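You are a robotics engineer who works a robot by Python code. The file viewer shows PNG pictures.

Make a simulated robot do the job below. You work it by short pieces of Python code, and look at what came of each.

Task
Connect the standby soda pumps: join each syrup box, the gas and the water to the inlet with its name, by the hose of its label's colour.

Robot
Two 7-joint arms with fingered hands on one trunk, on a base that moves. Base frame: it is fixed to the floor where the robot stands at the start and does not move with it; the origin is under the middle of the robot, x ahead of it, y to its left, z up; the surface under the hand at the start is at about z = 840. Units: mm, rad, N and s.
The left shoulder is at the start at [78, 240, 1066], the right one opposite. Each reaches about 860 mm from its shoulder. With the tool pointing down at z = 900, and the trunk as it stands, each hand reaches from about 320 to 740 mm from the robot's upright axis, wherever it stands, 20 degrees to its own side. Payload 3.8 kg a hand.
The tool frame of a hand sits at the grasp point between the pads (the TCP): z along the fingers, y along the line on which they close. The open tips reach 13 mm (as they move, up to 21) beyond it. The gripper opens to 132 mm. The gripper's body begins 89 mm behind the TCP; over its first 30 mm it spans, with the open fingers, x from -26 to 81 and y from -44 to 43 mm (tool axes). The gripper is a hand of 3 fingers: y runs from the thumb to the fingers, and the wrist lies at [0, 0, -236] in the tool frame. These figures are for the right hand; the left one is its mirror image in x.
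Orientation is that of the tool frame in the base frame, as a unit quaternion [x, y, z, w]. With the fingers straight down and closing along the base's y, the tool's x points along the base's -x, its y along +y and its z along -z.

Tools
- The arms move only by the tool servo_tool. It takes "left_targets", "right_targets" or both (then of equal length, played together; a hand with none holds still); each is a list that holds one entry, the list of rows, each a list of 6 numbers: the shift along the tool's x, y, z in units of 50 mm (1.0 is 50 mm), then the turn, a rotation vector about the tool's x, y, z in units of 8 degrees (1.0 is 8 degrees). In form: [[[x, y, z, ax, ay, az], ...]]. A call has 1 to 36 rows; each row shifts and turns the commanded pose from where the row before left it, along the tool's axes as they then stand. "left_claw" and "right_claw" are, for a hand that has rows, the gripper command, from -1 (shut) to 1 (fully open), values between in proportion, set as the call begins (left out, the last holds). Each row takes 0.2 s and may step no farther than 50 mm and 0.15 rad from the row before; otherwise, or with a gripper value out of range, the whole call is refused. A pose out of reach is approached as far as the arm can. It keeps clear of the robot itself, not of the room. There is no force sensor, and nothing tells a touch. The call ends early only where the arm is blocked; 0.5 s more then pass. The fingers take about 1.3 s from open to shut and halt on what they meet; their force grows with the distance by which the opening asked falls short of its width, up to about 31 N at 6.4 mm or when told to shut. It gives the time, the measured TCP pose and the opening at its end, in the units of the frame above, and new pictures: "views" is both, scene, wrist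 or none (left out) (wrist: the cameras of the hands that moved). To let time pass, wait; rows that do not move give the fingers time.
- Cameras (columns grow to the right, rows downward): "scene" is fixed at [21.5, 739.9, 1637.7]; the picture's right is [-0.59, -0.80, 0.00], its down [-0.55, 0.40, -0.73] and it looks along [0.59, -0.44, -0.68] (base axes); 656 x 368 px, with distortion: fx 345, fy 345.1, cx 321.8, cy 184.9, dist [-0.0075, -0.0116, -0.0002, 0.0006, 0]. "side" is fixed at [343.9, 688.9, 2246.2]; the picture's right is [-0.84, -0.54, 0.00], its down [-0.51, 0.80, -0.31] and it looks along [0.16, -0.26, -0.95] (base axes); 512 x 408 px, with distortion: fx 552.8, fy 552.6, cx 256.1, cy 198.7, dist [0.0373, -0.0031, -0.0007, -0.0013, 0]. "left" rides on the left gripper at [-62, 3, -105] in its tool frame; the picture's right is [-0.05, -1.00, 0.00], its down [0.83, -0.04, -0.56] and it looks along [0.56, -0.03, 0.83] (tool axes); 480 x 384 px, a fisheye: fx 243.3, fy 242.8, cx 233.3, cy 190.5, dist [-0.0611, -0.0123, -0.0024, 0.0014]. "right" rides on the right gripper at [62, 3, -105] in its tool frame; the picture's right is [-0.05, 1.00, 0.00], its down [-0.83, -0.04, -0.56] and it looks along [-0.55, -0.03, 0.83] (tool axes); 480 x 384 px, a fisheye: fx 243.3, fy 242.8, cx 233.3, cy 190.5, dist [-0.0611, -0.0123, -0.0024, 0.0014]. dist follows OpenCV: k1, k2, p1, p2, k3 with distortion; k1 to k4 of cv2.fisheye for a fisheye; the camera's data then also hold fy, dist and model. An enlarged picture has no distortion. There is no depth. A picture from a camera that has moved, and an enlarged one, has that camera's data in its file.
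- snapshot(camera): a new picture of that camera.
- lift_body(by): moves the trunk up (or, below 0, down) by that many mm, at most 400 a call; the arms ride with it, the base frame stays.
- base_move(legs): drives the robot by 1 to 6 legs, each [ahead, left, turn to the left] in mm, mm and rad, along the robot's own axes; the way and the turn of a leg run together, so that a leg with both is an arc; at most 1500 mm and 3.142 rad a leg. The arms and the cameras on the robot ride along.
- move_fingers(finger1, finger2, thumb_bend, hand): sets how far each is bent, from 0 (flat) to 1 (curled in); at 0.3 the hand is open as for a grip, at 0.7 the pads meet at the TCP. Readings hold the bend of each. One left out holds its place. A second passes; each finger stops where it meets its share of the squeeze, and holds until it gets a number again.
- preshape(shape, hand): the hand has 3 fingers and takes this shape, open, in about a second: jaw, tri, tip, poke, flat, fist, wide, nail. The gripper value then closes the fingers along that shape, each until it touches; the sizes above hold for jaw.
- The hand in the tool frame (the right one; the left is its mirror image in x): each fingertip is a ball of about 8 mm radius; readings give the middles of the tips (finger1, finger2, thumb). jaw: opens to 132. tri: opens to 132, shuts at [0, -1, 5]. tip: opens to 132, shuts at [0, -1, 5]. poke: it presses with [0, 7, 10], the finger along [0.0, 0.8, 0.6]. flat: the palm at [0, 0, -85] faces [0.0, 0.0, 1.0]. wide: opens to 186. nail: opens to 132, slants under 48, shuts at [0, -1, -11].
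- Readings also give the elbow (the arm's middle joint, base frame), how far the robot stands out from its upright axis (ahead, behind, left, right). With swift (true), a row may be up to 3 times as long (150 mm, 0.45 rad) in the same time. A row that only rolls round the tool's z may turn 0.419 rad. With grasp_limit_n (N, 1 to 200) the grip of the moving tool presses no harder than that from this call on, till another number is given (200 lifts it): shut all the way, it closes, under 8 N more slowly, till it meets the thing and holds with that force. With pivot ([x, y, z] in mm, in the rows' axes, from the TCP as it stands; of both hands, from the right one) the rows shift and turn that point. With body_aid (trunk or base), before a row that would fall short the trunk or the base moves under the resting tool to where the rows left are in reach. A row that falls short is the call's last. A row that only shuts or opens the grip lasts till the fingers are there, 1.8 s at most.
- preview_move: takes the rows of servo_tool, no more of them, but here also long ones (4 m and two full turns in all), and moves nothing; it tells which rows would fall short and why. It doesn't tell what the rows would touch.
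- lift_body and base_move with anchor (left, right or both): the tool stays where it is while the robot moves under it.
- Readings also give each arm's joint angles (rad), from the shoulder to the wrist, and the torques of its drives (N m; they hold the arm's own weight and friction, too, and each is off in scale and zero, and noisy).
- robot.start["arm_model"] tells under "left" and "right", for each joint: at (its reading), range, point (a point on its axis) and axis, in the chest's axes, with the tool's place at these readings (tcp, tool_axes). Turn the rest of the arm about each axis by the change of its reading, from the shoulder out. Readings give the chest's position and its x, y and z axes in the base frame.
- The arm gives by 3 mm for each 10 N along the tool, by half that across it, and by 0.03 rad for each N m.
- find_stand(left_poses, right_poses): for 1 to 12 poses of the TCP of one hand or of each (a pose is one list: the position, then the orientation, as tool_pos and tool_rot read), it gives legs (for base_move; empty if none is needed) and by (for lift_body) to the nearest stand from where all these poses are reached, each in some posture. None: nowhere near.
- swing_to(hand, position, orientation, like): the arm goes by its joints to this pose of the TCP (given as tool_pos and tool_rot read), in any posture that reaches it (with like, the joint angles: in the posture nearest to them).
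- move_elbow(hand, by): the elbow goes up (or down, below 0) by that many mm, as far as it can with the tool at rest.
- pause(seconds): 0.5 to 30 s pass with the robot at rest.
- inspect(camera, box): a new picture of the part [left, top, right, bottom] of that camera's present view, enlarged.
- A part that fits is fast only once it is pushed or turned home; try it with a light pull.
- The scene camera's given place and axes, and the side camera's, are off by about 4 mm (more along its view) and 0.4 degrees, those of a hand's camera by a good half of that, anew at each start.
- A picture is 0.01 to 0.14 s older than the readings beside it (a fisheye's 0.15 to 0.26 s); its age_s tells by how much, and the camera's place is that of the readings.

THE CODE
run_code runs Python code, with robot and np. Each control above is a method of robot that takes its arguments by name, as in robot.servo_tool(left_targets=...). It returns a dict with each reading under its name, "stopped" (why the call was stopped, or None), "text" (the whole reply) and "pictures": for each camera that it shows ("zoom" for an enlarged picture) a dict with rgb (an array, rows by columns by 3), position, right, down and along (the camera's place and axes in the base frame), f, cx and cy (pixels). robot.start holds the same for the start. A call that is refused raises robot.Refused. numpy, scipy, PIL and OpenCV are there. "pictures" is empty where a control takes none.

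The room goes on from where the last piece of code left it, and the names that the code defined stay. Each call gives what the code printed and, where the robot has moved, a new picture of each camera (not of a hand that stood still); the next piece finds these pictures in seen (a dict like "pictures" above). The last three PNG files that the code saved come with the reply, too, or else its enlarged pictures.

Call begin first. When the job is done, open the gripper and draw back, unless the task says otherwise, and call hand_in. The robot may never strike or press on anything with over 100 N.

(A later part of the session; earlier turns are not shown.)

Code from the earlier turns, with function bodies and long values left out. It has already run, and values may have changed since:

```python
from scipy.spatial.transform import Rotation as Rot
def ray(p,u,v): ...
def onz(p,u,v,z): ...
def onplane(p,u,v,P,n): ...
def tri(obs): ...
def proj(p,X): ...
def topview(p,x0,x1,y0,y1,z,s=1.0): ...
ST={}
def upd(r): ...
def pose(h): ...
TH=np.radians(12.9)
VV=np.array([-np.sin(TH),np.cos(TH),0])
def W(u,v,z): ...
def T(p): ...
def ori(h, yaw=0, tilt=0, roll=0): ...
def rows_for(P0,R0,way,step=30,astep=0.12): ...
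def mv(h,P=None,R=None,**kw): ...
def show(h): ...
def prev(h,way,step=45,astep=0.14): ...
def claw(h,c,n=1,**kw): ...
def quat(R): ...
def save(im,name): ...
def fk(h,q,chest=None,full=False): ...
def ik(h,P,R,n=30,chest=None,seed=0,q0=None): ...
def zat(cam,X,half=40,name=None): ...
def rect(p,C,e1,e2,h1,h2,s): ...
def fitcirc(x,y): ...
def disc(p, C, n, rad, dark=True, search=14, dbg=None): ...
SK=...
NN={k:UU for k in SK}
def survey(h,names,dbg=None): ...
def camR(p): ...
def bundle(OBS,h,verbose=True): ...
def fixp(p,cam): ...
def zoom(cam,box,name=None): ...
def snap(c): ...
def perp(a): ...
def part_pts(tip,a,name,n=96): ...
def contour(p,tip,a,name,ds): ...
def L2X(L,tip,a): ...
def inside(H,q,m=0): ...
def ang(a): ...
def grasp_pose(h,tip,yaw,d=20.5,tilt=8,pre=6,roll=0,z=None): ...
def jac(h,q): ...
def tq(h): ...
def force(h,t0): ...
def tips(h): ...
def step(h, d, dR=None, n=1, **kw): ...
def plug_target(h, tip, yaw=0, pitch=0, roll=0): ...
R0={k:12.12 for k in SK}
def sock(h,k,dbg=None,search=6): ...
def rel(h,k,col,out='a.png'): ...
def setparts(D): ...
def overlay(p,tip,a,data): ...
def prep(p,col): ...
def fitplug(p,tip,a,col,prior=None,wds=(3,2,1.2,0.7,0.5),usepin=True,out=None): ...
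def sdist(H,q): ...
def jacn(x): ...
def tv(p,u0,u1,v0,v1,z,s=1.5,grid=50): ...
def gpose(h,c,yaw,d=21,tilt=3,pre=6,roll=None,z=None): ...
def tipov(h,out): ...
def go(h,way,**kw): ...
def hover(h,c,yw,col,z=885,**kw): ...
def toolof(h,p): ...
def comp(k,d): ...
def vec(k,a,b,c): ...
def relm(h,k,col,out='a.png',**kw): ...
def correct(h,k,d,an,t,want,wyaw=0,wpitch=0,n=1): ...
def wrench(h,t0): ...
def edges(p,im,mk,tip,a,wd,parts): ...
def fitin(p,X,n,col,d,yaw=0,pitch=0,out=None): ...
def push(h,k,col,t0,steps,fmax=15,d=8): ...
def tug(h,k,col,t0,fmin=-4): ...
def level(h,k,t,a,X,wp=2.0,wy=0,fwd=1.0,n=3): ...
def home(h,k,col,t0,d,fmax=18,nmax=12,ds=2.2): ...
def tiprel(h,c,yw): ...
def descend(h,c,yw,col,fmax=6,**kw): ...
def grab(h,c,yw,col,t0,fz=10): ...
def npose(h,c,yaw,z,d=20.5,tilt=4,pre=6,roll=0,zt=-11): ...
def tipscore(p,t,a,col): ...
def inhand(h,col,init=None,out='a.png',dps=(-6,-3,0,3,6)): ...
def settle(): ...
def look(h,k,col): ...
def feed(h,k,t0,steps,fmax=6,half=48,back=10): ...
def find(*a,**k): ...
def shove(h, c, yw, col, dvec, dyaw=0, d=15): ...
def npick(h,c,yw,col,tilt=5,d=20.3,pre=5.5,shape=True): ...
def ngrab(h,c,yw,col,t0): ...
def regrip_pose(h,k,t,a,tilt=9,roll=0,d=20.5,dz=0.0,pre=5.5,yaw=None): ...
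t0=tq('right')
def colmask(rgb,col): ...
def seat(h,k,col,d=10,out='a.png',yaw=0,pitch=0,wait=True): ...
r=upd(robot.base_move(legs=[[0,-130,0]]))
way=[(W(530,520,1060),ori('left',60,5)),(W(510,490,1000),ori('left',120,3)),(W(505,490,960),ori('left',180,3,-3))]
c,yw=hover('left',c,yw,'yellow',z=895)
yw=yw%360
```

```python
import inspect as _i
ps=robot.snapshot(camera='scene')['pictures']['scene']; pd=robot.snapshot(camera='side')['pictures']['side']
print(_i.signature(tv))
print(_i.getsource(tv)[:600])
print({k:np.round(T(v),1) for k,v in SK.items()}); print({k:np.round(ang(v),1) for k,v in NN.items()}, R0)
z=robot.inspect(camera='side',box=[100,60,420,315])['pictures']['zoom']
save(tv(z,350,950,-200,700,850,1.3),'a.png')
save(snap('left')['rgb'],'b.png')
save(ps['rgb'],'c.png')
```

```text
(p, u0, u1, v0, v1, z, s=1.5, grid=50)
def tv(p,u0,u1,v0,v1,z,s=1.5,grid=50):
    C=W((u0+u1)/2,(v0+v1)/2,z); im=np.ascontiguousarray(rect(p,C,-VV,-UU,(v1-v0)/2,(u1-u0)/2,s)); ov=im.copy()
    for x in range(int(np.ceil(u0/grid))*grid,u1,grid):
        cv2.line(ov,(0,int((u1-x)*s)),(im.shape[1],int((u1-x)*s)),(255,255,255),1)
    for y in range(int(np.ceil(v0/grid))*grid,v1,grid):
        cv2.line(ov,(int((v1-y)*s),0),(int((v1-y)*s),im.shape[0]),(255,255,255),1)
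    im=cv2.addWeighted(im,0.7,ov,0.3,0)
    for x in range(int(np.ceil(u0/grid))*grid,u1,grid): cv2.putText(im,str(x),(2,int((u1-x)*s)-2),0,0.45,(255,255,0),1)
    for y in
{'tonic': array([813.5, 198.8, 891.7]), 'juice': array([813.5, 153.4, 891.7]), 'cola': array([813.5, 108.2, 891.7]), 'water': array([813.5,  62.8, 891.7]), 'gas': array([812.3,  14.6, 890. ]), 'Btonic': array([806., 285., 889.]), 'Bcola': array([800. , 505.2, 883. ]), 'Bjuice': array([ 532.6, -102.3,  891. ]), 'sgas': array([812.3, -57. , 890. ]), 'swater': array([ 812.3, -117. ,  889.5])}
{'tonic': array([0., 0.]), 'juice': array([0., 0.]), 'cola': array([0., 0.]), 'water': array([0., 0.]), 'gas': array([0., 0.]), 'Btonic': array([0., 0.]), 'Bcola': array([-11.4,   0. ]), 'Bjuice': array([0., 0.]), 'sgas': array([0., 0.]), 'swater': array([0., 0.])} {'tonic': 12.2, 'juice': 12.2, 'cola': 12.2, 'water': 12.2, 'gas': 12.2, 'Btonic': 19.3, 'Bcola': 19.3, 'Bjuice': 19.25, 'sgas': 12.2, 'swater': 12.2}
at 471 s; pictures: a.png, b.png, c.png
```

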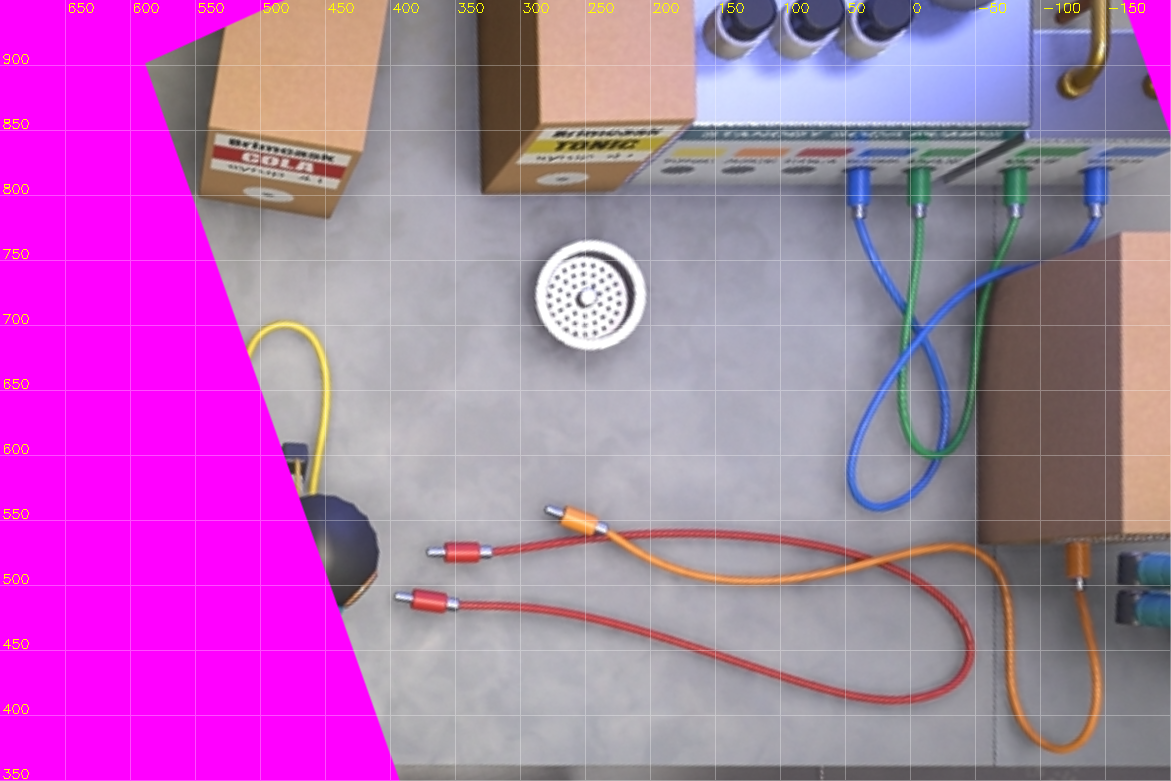

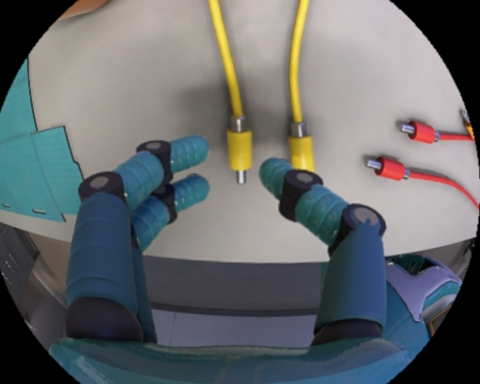

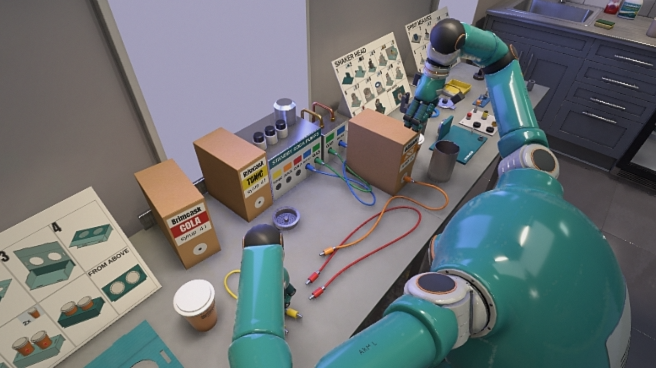

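```python
p=snap('left')
for uv in [(82,180),(80,205),(62,127),(30,62)]: print(uv,T(onz(p,*uv,843)))
print(T(c),yw)
shove('left',c,yw%360,'yellow',W(0,36,0))
c,yw=find('left',c+W(0,36,0),yw%360,'yellow',half=48); yw%=360
save(snap('left')['rgb'],'b.png')
```

```text
(82, 180) [466.43 653.49 843.  ]
(80, 205) [433.86 672.15 843.  ]
(62, 127) [523.8  658.78 843.  ]
(30, 62) [601.73 695.59 843.  ]
[500.11 502.02 851.5 ] 182.75897909120258
down [504.33 503.93 855.5 ] [ 0.66  0.2  -3.69]
w 11.7
found yellow centre [499.39 540.07 851.5 ] fit z 849.7 yaw,pitch [178.1    4.12] {'n': 195, 'inl': 187, 'med': 0.032}
at 480 s; pictures: scene, left, side, a.png, b.png
```

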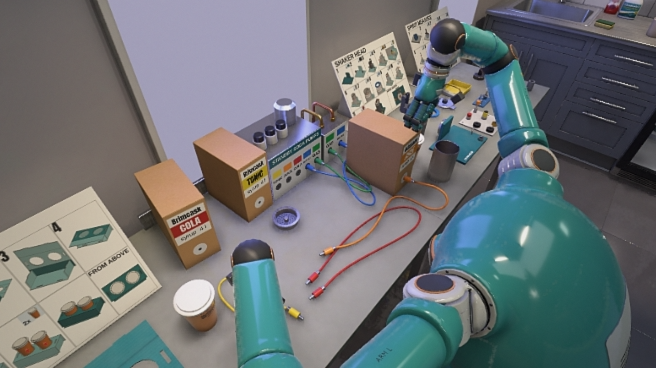

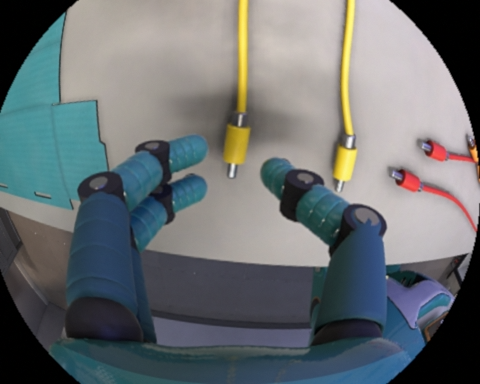

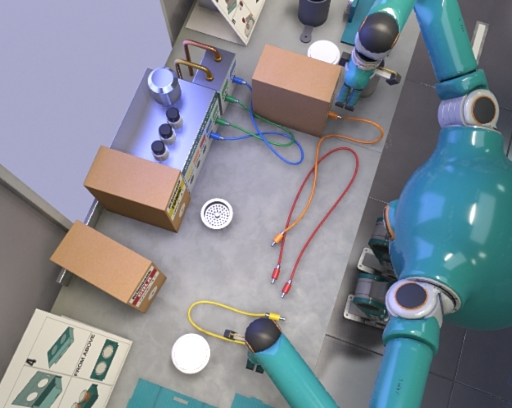

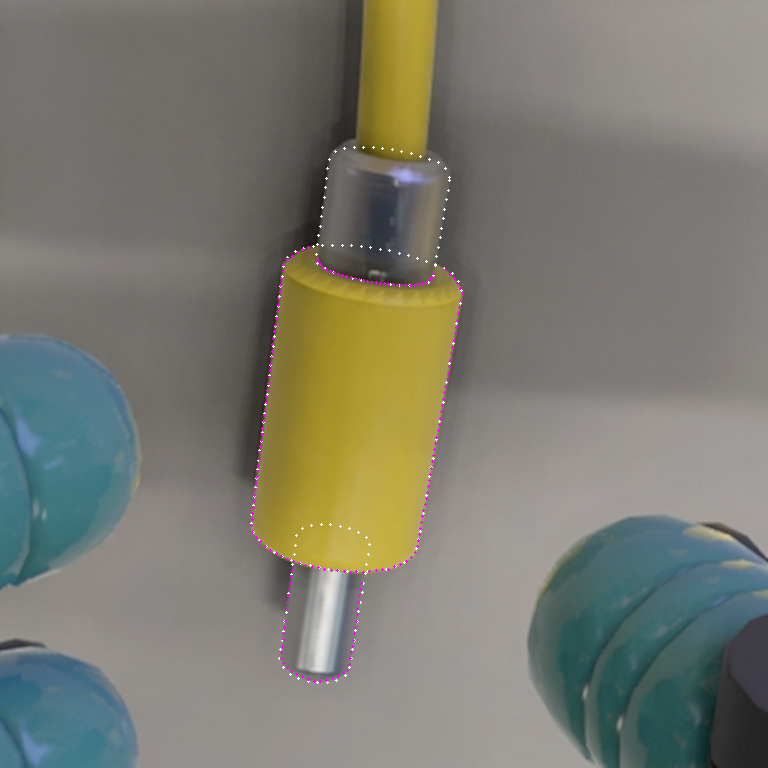

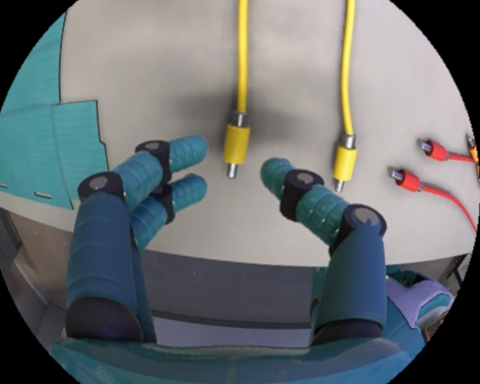

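```python
step('left',[0,0,15])
c,yw,t0=npick('left',c,yw,'yellow',tilt=5)
print(ST['left_joint angles'])
```

```text
found yellow centre [498.75 539.68 849.5 ] fit z 849.9 yaw,pitch [178.12   4.57] {'n': 196, 'inl': 185, 'med': 0.033}
found yellow centre [499.07 539.77 849.5 ] fit z 850.2 yaw,pitch [178.     4.47] {'n': 193, 'inl': 177, 'med': 0.018}
tips rel. body centre (along,left,up) [[-20.4, -19.4, 5.7], [3.7, -20.7, 8.4], [-4.2, 25.0, 7.5]]
down [505.03 539.67 836.5 ] [847.81 848.99 848.15] [ 0.27 -0.64 -4.6 ]
found yellow centre [497.21 539.84 849.5 ] fit z 850.6 yaw,pitch [178.1    4.49] {'n': 192, 'inl': 180, 'med': 0.028}
tips rel. body centre (along,left,up) [[-22.1, -19.3, -1.1], [1.8, -22.8, 0.1], [-6.0, 21.7, -0.9]]
[1.443, 1.958, -1.182, 2.164, 1.766, -1.302, 2.028]
at 492 s; pictures: scene, left, side, a.png, c.png
```

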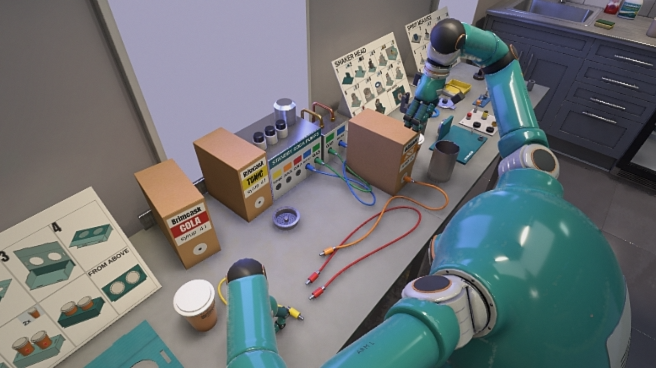

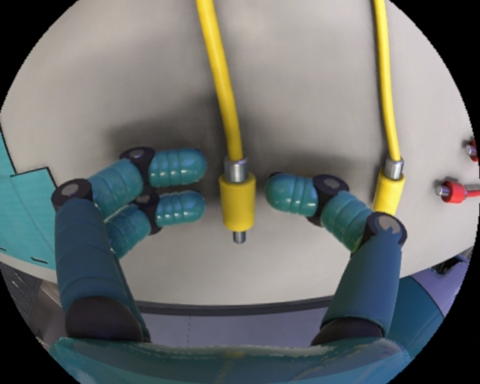

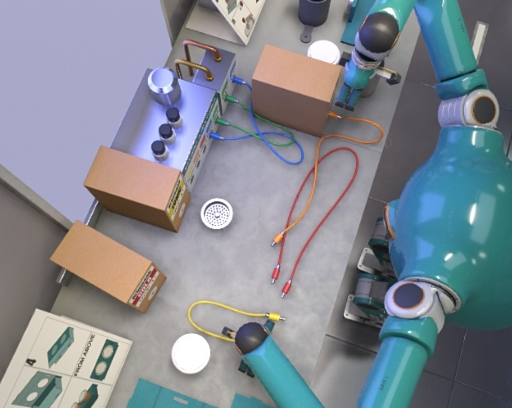

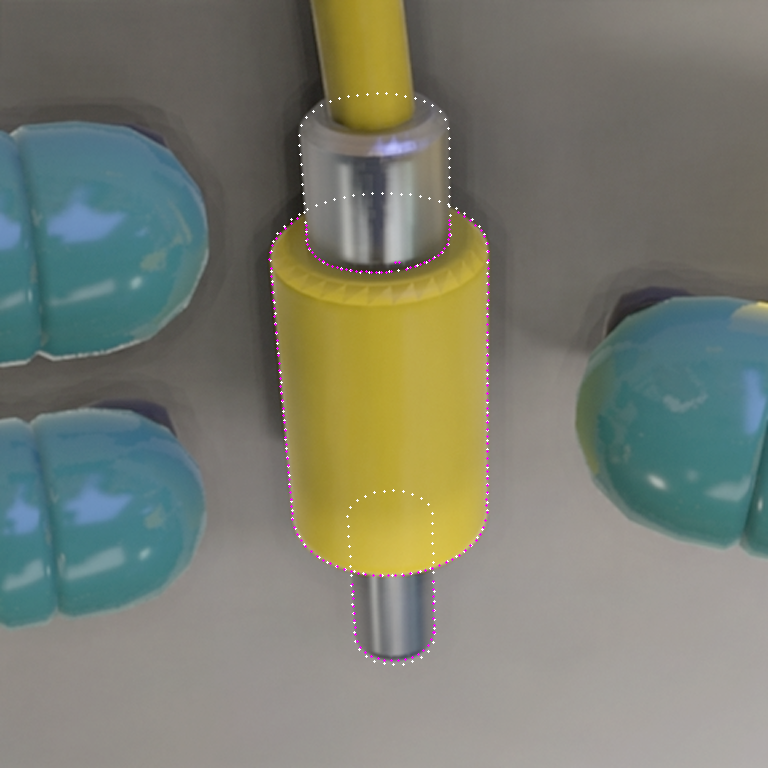

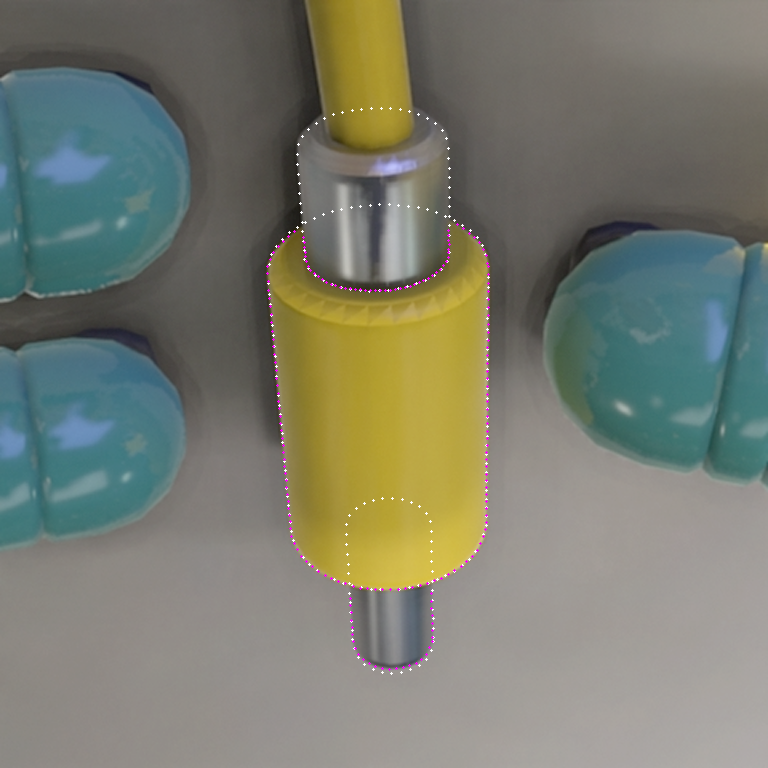

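```python
a=Rot.from_euler('z',TH+np.radians(yw)).apply([1,0,0])
step('left',a*1.2+[0,0,1.5]); step('left',[0,0,-1.5]); print(force('left',t0),T(pose('left')[0]))
ngrab('left',c,yw,'yellow',t0)
```

```text
[-0.39  0.24 -6.37] [504.05 540.31 837.8 ]
11.1 [[-12.5, 11.1, -12.5], [11.7, 11.7, -11.6], [-0.3, -14.9, -12.5]] [-0.21 -1.42 -2.68]
tip tool [ 32.72  -3.12 -13.34] yaw,pitch tool [-5.76 -0.76] | world [473.06 540.84 875.76] [178.26   5.46] {'n': 167, 'inl': 142, 'med': 0.055} w 10.1 [(126, 6.8), (128, 6.6), (127, 6.6), (134, 4.9), (84, -0.9)]
[[-12.7, 10.7, -12.0], [11.7, 11.7, -11.6], [-0.3, -14.9, -12.5]]
at 496 s; pictures: scene, left, side, a.png
```

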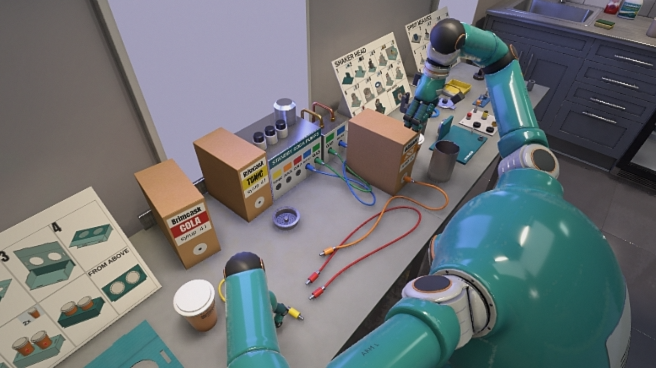

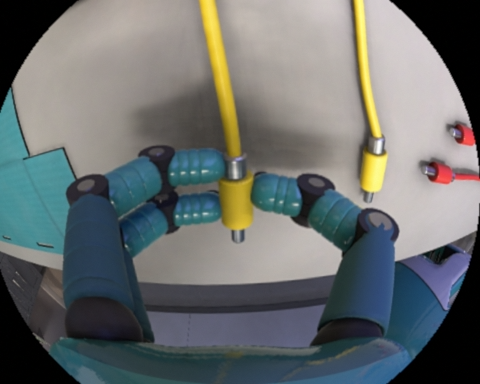

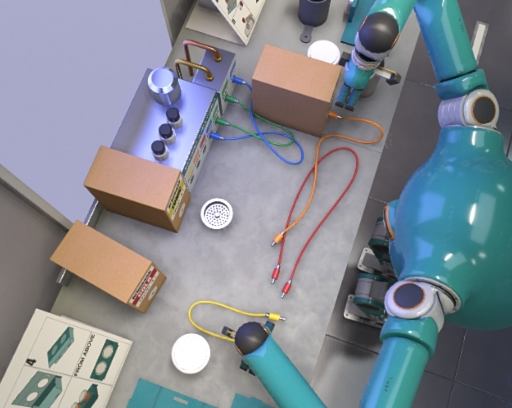

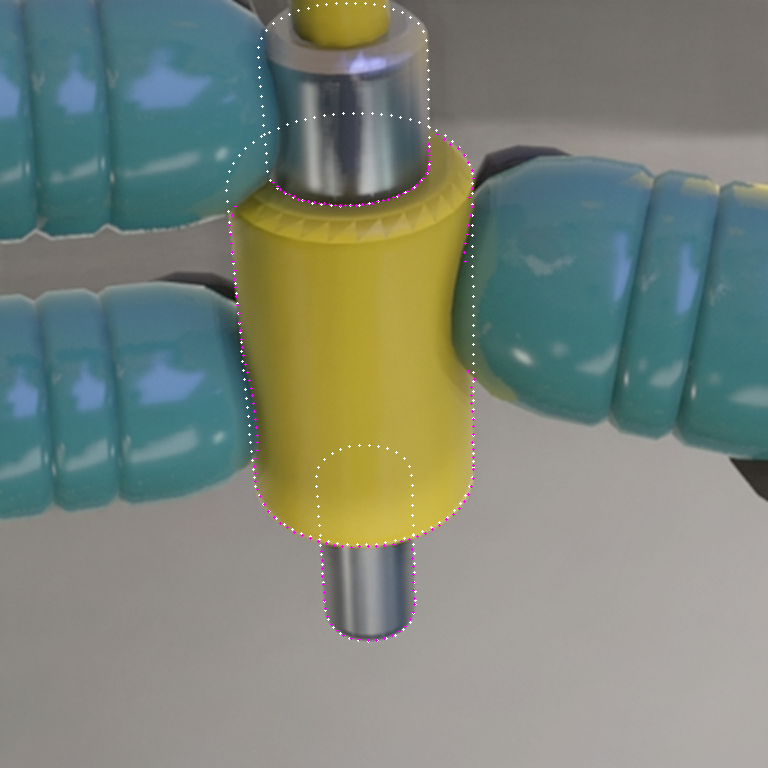

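```python
h='left'
way=[(W(505,530,905),ori(h,172,4,0)),(W(560,490,935),ori(h,135,2,0)),(W(630,430,945),ori(h,80,0,0))]
rest=[(W(680,340,945),ori(h,25,0,0)),(W(720,200,930),ori(h,6,4,0)),(W(790,199,880),ori(h,6,10,0))]
r=prev(h,way+rest,step=150,astep=0.5)
```

```text
9 every row is in reach
left fingertips at the last pose, as now bent (base frame): [[716.0, 356.0, 888.0], [739.0, 363.0, 891.0], [719.0, 385.0, 891.0]]
at 496 s; pictures: scene, side
```

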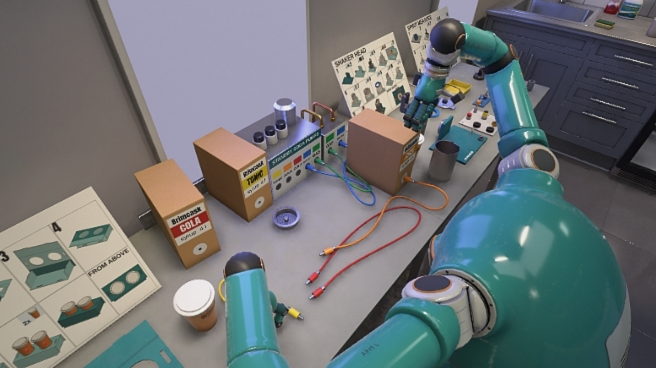

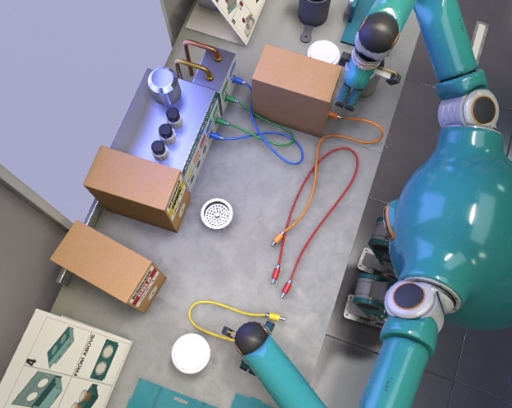

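```python
go(h,way,step=15,astep=0.09); settle(); print(ST['left_gripper_width'],ST['left_joint angles'])
```

```text
left uvz [629.48 430.43 944.5 ] zaxis [-0.    0.01 -1.  ] w 9.3 q [ 1.77  1.48 -1.01  1.85  1.76 -1.72  0.65] elb [ 409.69  624.19 1129.  ]
9.3 [1.773, 1.478, -1.012, 1.85, 1.765, -1.724, 0.654]
at 502 s; pictures: scene, left, side
```

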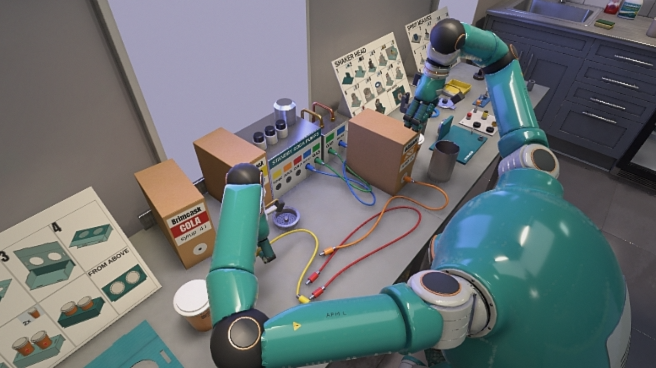

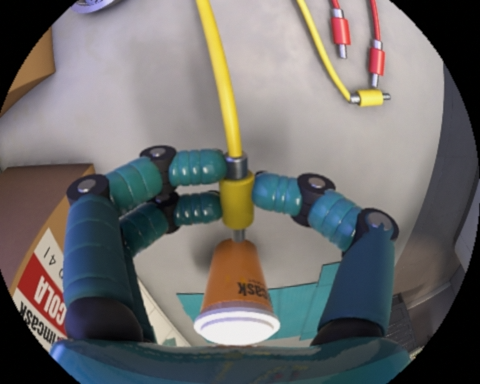

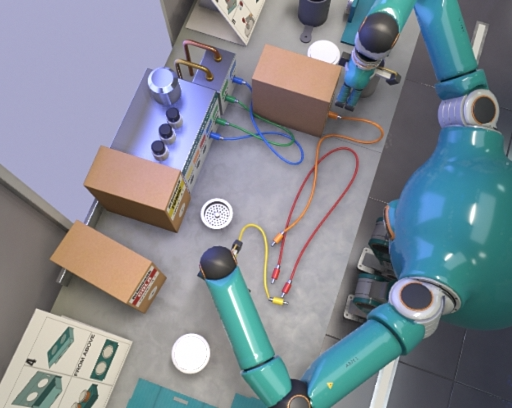

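```python
go(h,[(W(680,345,948),ori(h,30,0,0)),(W(690,260,945),ori(h,0,2,0)),(W(700,195,935),ori(h,0,2,0))],step=15,astep=0.09); settle()
inhand(h,'yellow'); print(ST['left_fingertips'])
```

```text
left uvz [699.17 194.52 934.7 ] zaxis [ 0.03 -0.   -1.  ] w 9.2 q [ 2.    0.79 -1.1   1.46  1.59 -1.76 -0.45] elb [ 537.83  445.06 1108.5 ]
tip tool [ 33.57  -2.96 -12.8 ] yaw,pitch tool [-4.93 -1.68] | world [733.15 197.23 949.38] [4.85 3.6 ] {'n': 159, 'inl': 121, 'med': 0.038} w 9.2 [(105, 5.6), (107, 5.3), (121, 3.7), (121, 3.6), (78, -4.2)]
[[-12.7, 10.7, -12.0], [12.3, 11.8, -11.2], [1.3, -14.3, -11.5]]
at 507 s; pictures: scene, left, side, a.png
```

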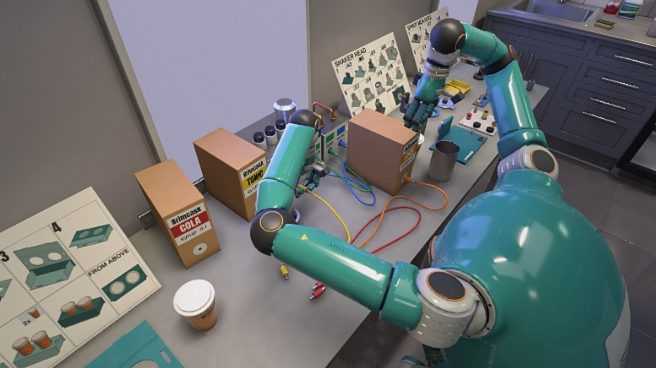

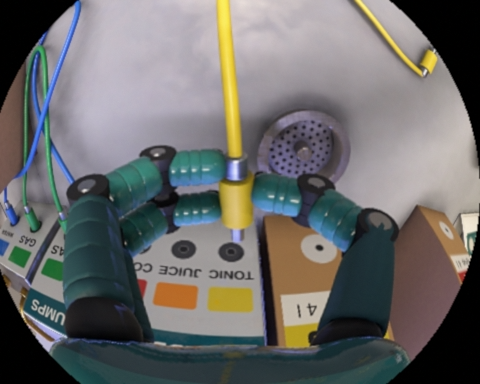

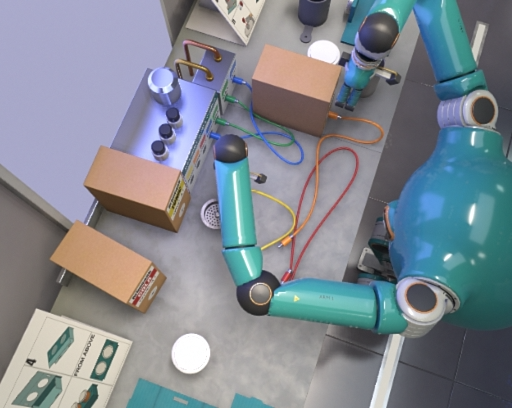

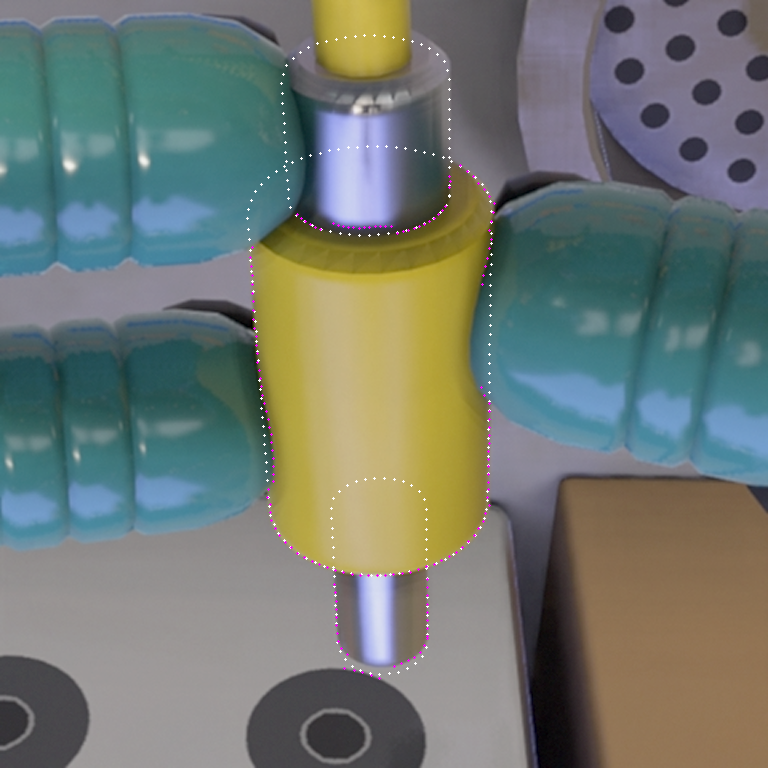

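```python
k='tonic'; col='yellow'
P1,R1=plug_target(h,SK[k]+vec(k,-32,0,15),0,4,10); P2,R2=plug_target(h,SK[k]+vec(k,-11,0,0),0,4,10)
go(h,[(P1,R1),(P2,R2)],step=12,astep=0.06)
d,an,t,X,f=look(h,k,col)
```

```text
left uvz [770.9  200.87 876.7 ] zaxis [ 0.04  0.18 -0.98] w 9.2 q [ 2.01  0.55 -1.26  1.01  1.43 -1.73 -0.77] elb [ 552.03  370.41 1093.5 ]
tip tool [ 33.08  -3.04 -12.62] yaw,pitch tool [-5.19 -0.18] | world [802.94 198.5  890.7 ] [0.54 2.65] {'n': 151, 'inl': 129, 'med': 0.047} w 9.2 [(126, 2.8), (127, 2.8), (128, 2.8), (128, 2.7), (130, 2.6)]
  socket tonic [813.19 195.42 890.46] r 12.23 n 106 | tip-socket [-10.25   3.08   0.24] yaw,pitch [0.54 2.65]
at 510 s; pictures: scene, left, side, b.png, a.png
```

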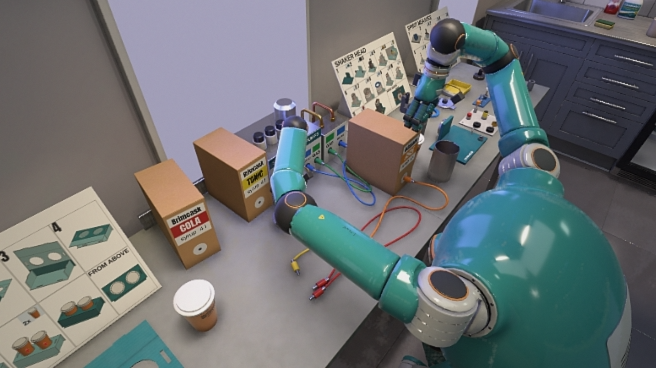

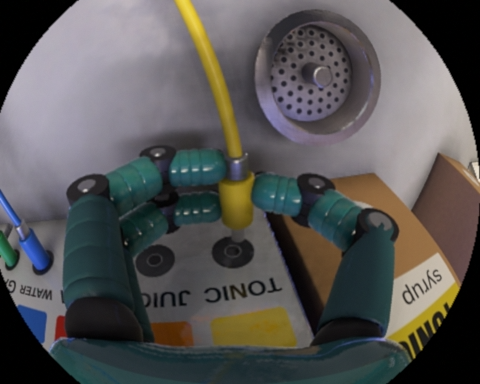

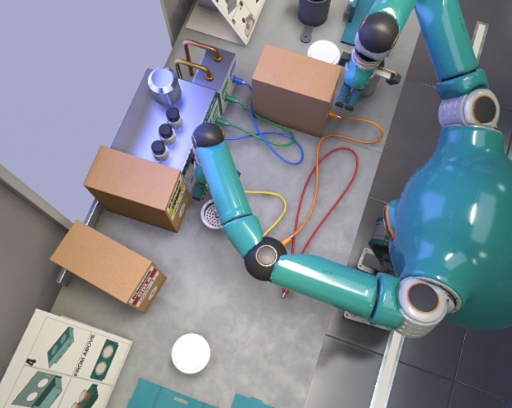

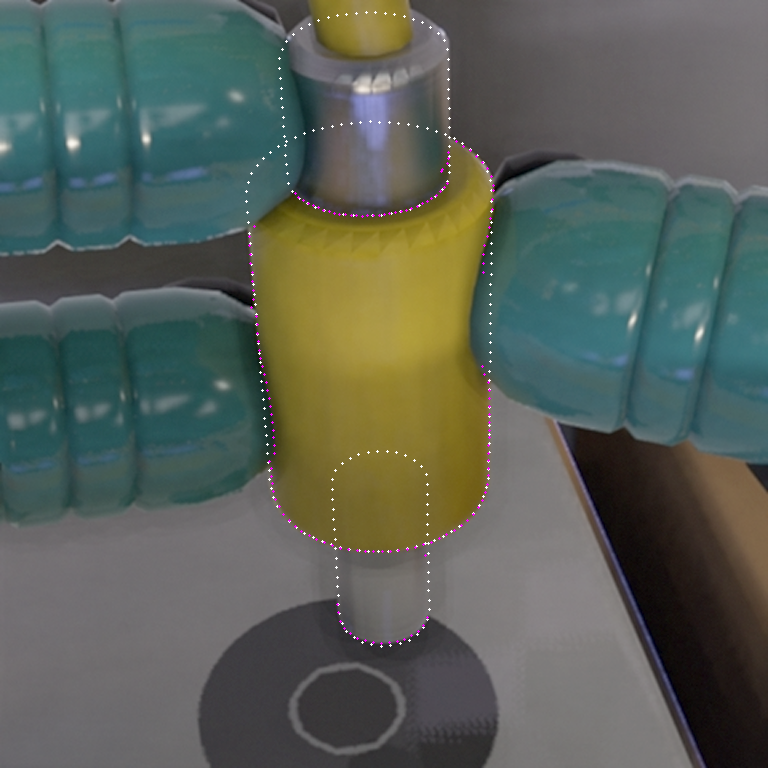

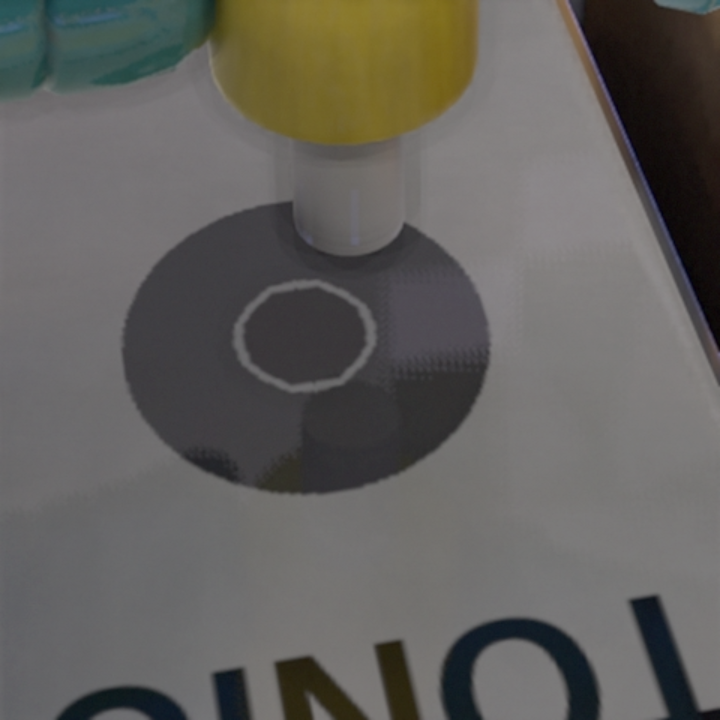

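```python
SK[k]=X.copy()
correct(h,k,d,an,t,(-3,0,0.3),wyaw=0.5,wpitch=4.0,n=2)
d,an,t,X,f=look(h,k,col); t0=tq(h)
```

```text
tip tool [ 32.9   -2.87 -12.7 ] yaw,pitch tool [-4.98  0.1 ] | world [810.78 195.43 892.35] [0.38 3.69] {'n': 159, 'inl': 136, 'med': 0.044} w 9.2 [(126, 4.2), (126, 4.1), (128, 4.1), (128, 4.0), (129, 3.4)]
  socket tonic [813.43 195.72 891.02] r 12.17 n 99 | tip-socket [-2.64 -0.29  1.33] yaw,pitch [0.38 3.69]
at 511 s; pictures: scene, left, side, b.png, a.png
```

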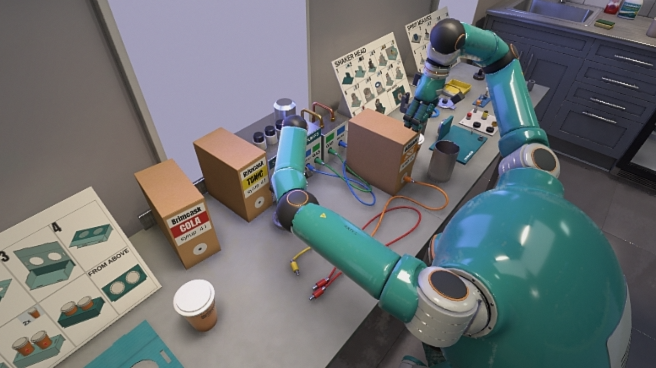

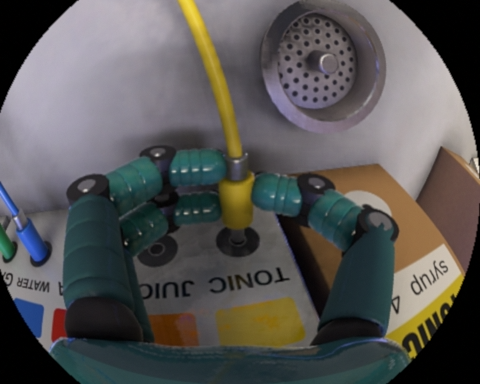

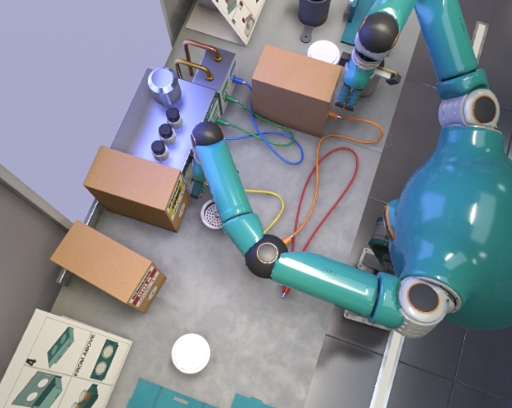

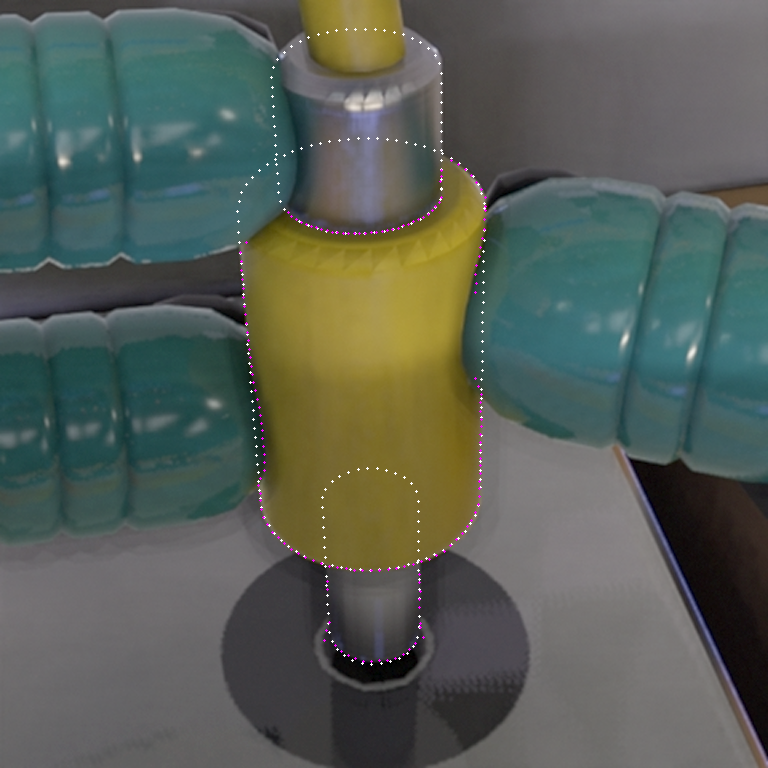

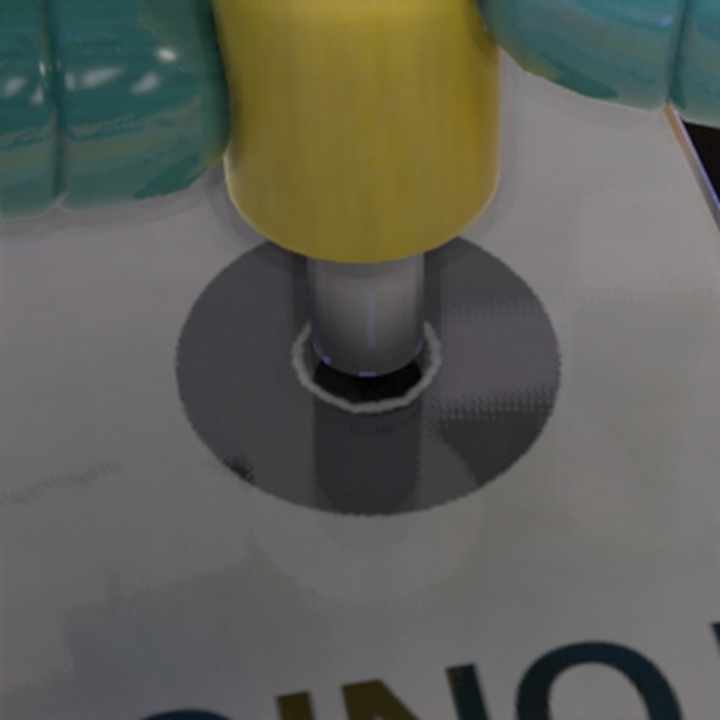

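```python
SK[k]=X.copy()
step(h,vec(k,0.5,0.25,-1.0)); t0=tq(h)
F=feed(h,k,t0,[(2,0,0),(2,0,0),(2,0,0.1),(2,0,0.1),(1.5,0,0.1)],fmax=4.5)
t,a,X=seat(h,k,col,6,pitch=3)
```

```text
[781.2  198.81 875.7 ] F [-0.06 -0.05  0.91] w 9.2
[781.71 197.88 875.3 ] F [0.42 0.6  0.76] w 9.3
[783.58 200.22 877.3 ] F [1.75 0.77 1.04] w 9.3
[785.35 198.58 875.1 ] F [3.26 1.44 1.19] w 9.3
[786.55 198.41 878.  ] F [3.13 1.57 0.86] w 9.2
seat tonic X [813.33 195.64 890.17] (12.21, 88) DEPTH,yaw,pitch,off [ 6.1  -1.13  5.48  0.04  0.09] {'n': 134, 'inl': 113} [(6.1, 5.5, 113), (6.1, 5.5, 113), (6.1, 5.5, 113), (6.1, 5.5, 112), (6.1, 5.5, 112), (6.1, 5.5, 113)]
   fingertips rel. body centre (in,left,up) [[-19.9, -9.4, -3.0], [5.0, -12.4, -2.7], [-4.1, 14.1, 1.7]]
at 515 s; pictures: scene, left, side, a.png
```

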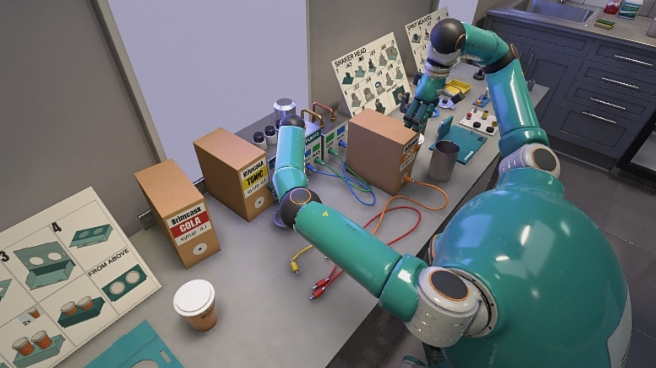

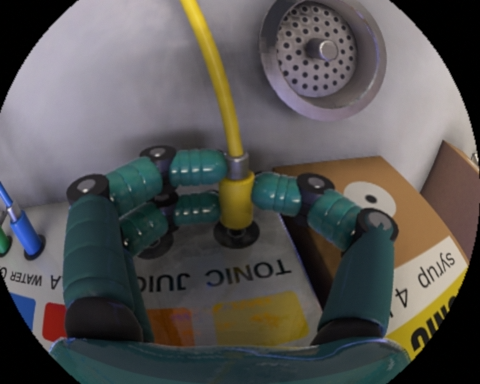

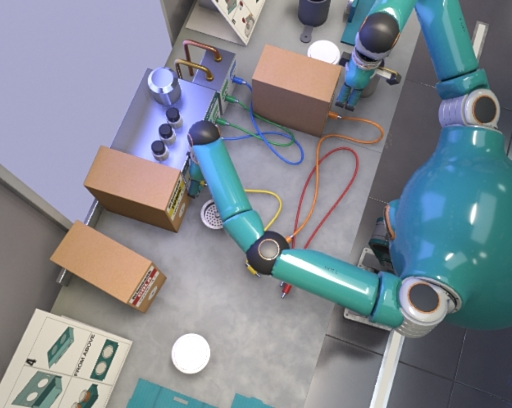

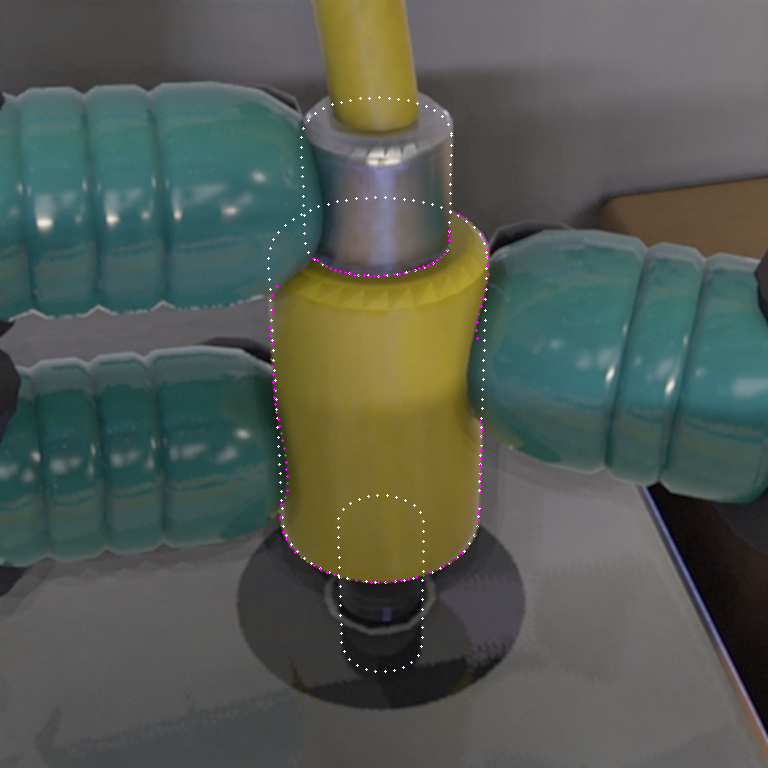

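```python
claw(h,-0.64,3,grasp_limit_n=200)
t,a,X=seat(h,k,col,6,pitch=4,out='b.png')
regrip_pose(h,k,t,a,tilt=13,roll=8,yaw=0)
t,a,X=seat(h,k,col,6,pitch=4)
```

```text
seat tonic X [813.96 196.02 890.2 ] (12.13, 89) DEPTH,yaw,pitch,off [ 5.75 -1.28  5.31 -0.1   0.27] {'n': 161, 'inl': 158} [(5.8, 5.3, 158), (5.8, 5.3, 158), (5.8, 5.3, 158), (5.8, 5.3, 158), (5.8, 5.3, 158), (5.8, 5.3, 158)]
   fingertips rel. body centre (in,left,up) [[-17.9, -17.2, -6.5], [5.9, -18.7, -5.3], [-3.5, 22.1, 2.8]]
regrip move [-1.   -2.88  0.83] [-3.08 -9.82 -3.06]
seat tonic X [813.02 196.04 890.78] (12.24, 88) DEPTH,yaw,pitch,off [ 5.93 -1.11  5.71 -0.06  0.12] {'n': 165, 'inl': 153} [(5.9, 5.7, 153), (5.9, 5.7, 152), (5.9, 5.7, 152), (5.9, 5.7, 153), (5.9, 5.7, 152), (5.9, 5.7, 153)]
   fingertips rel. body centre (in,left,up) [[-20.2, -19.4, -6.8], [2.9, -22.0, -1.4], [-5.3, 19.7, 2.9]]
at 519 s; pictures: scene, left, side, b.png, a.png
```

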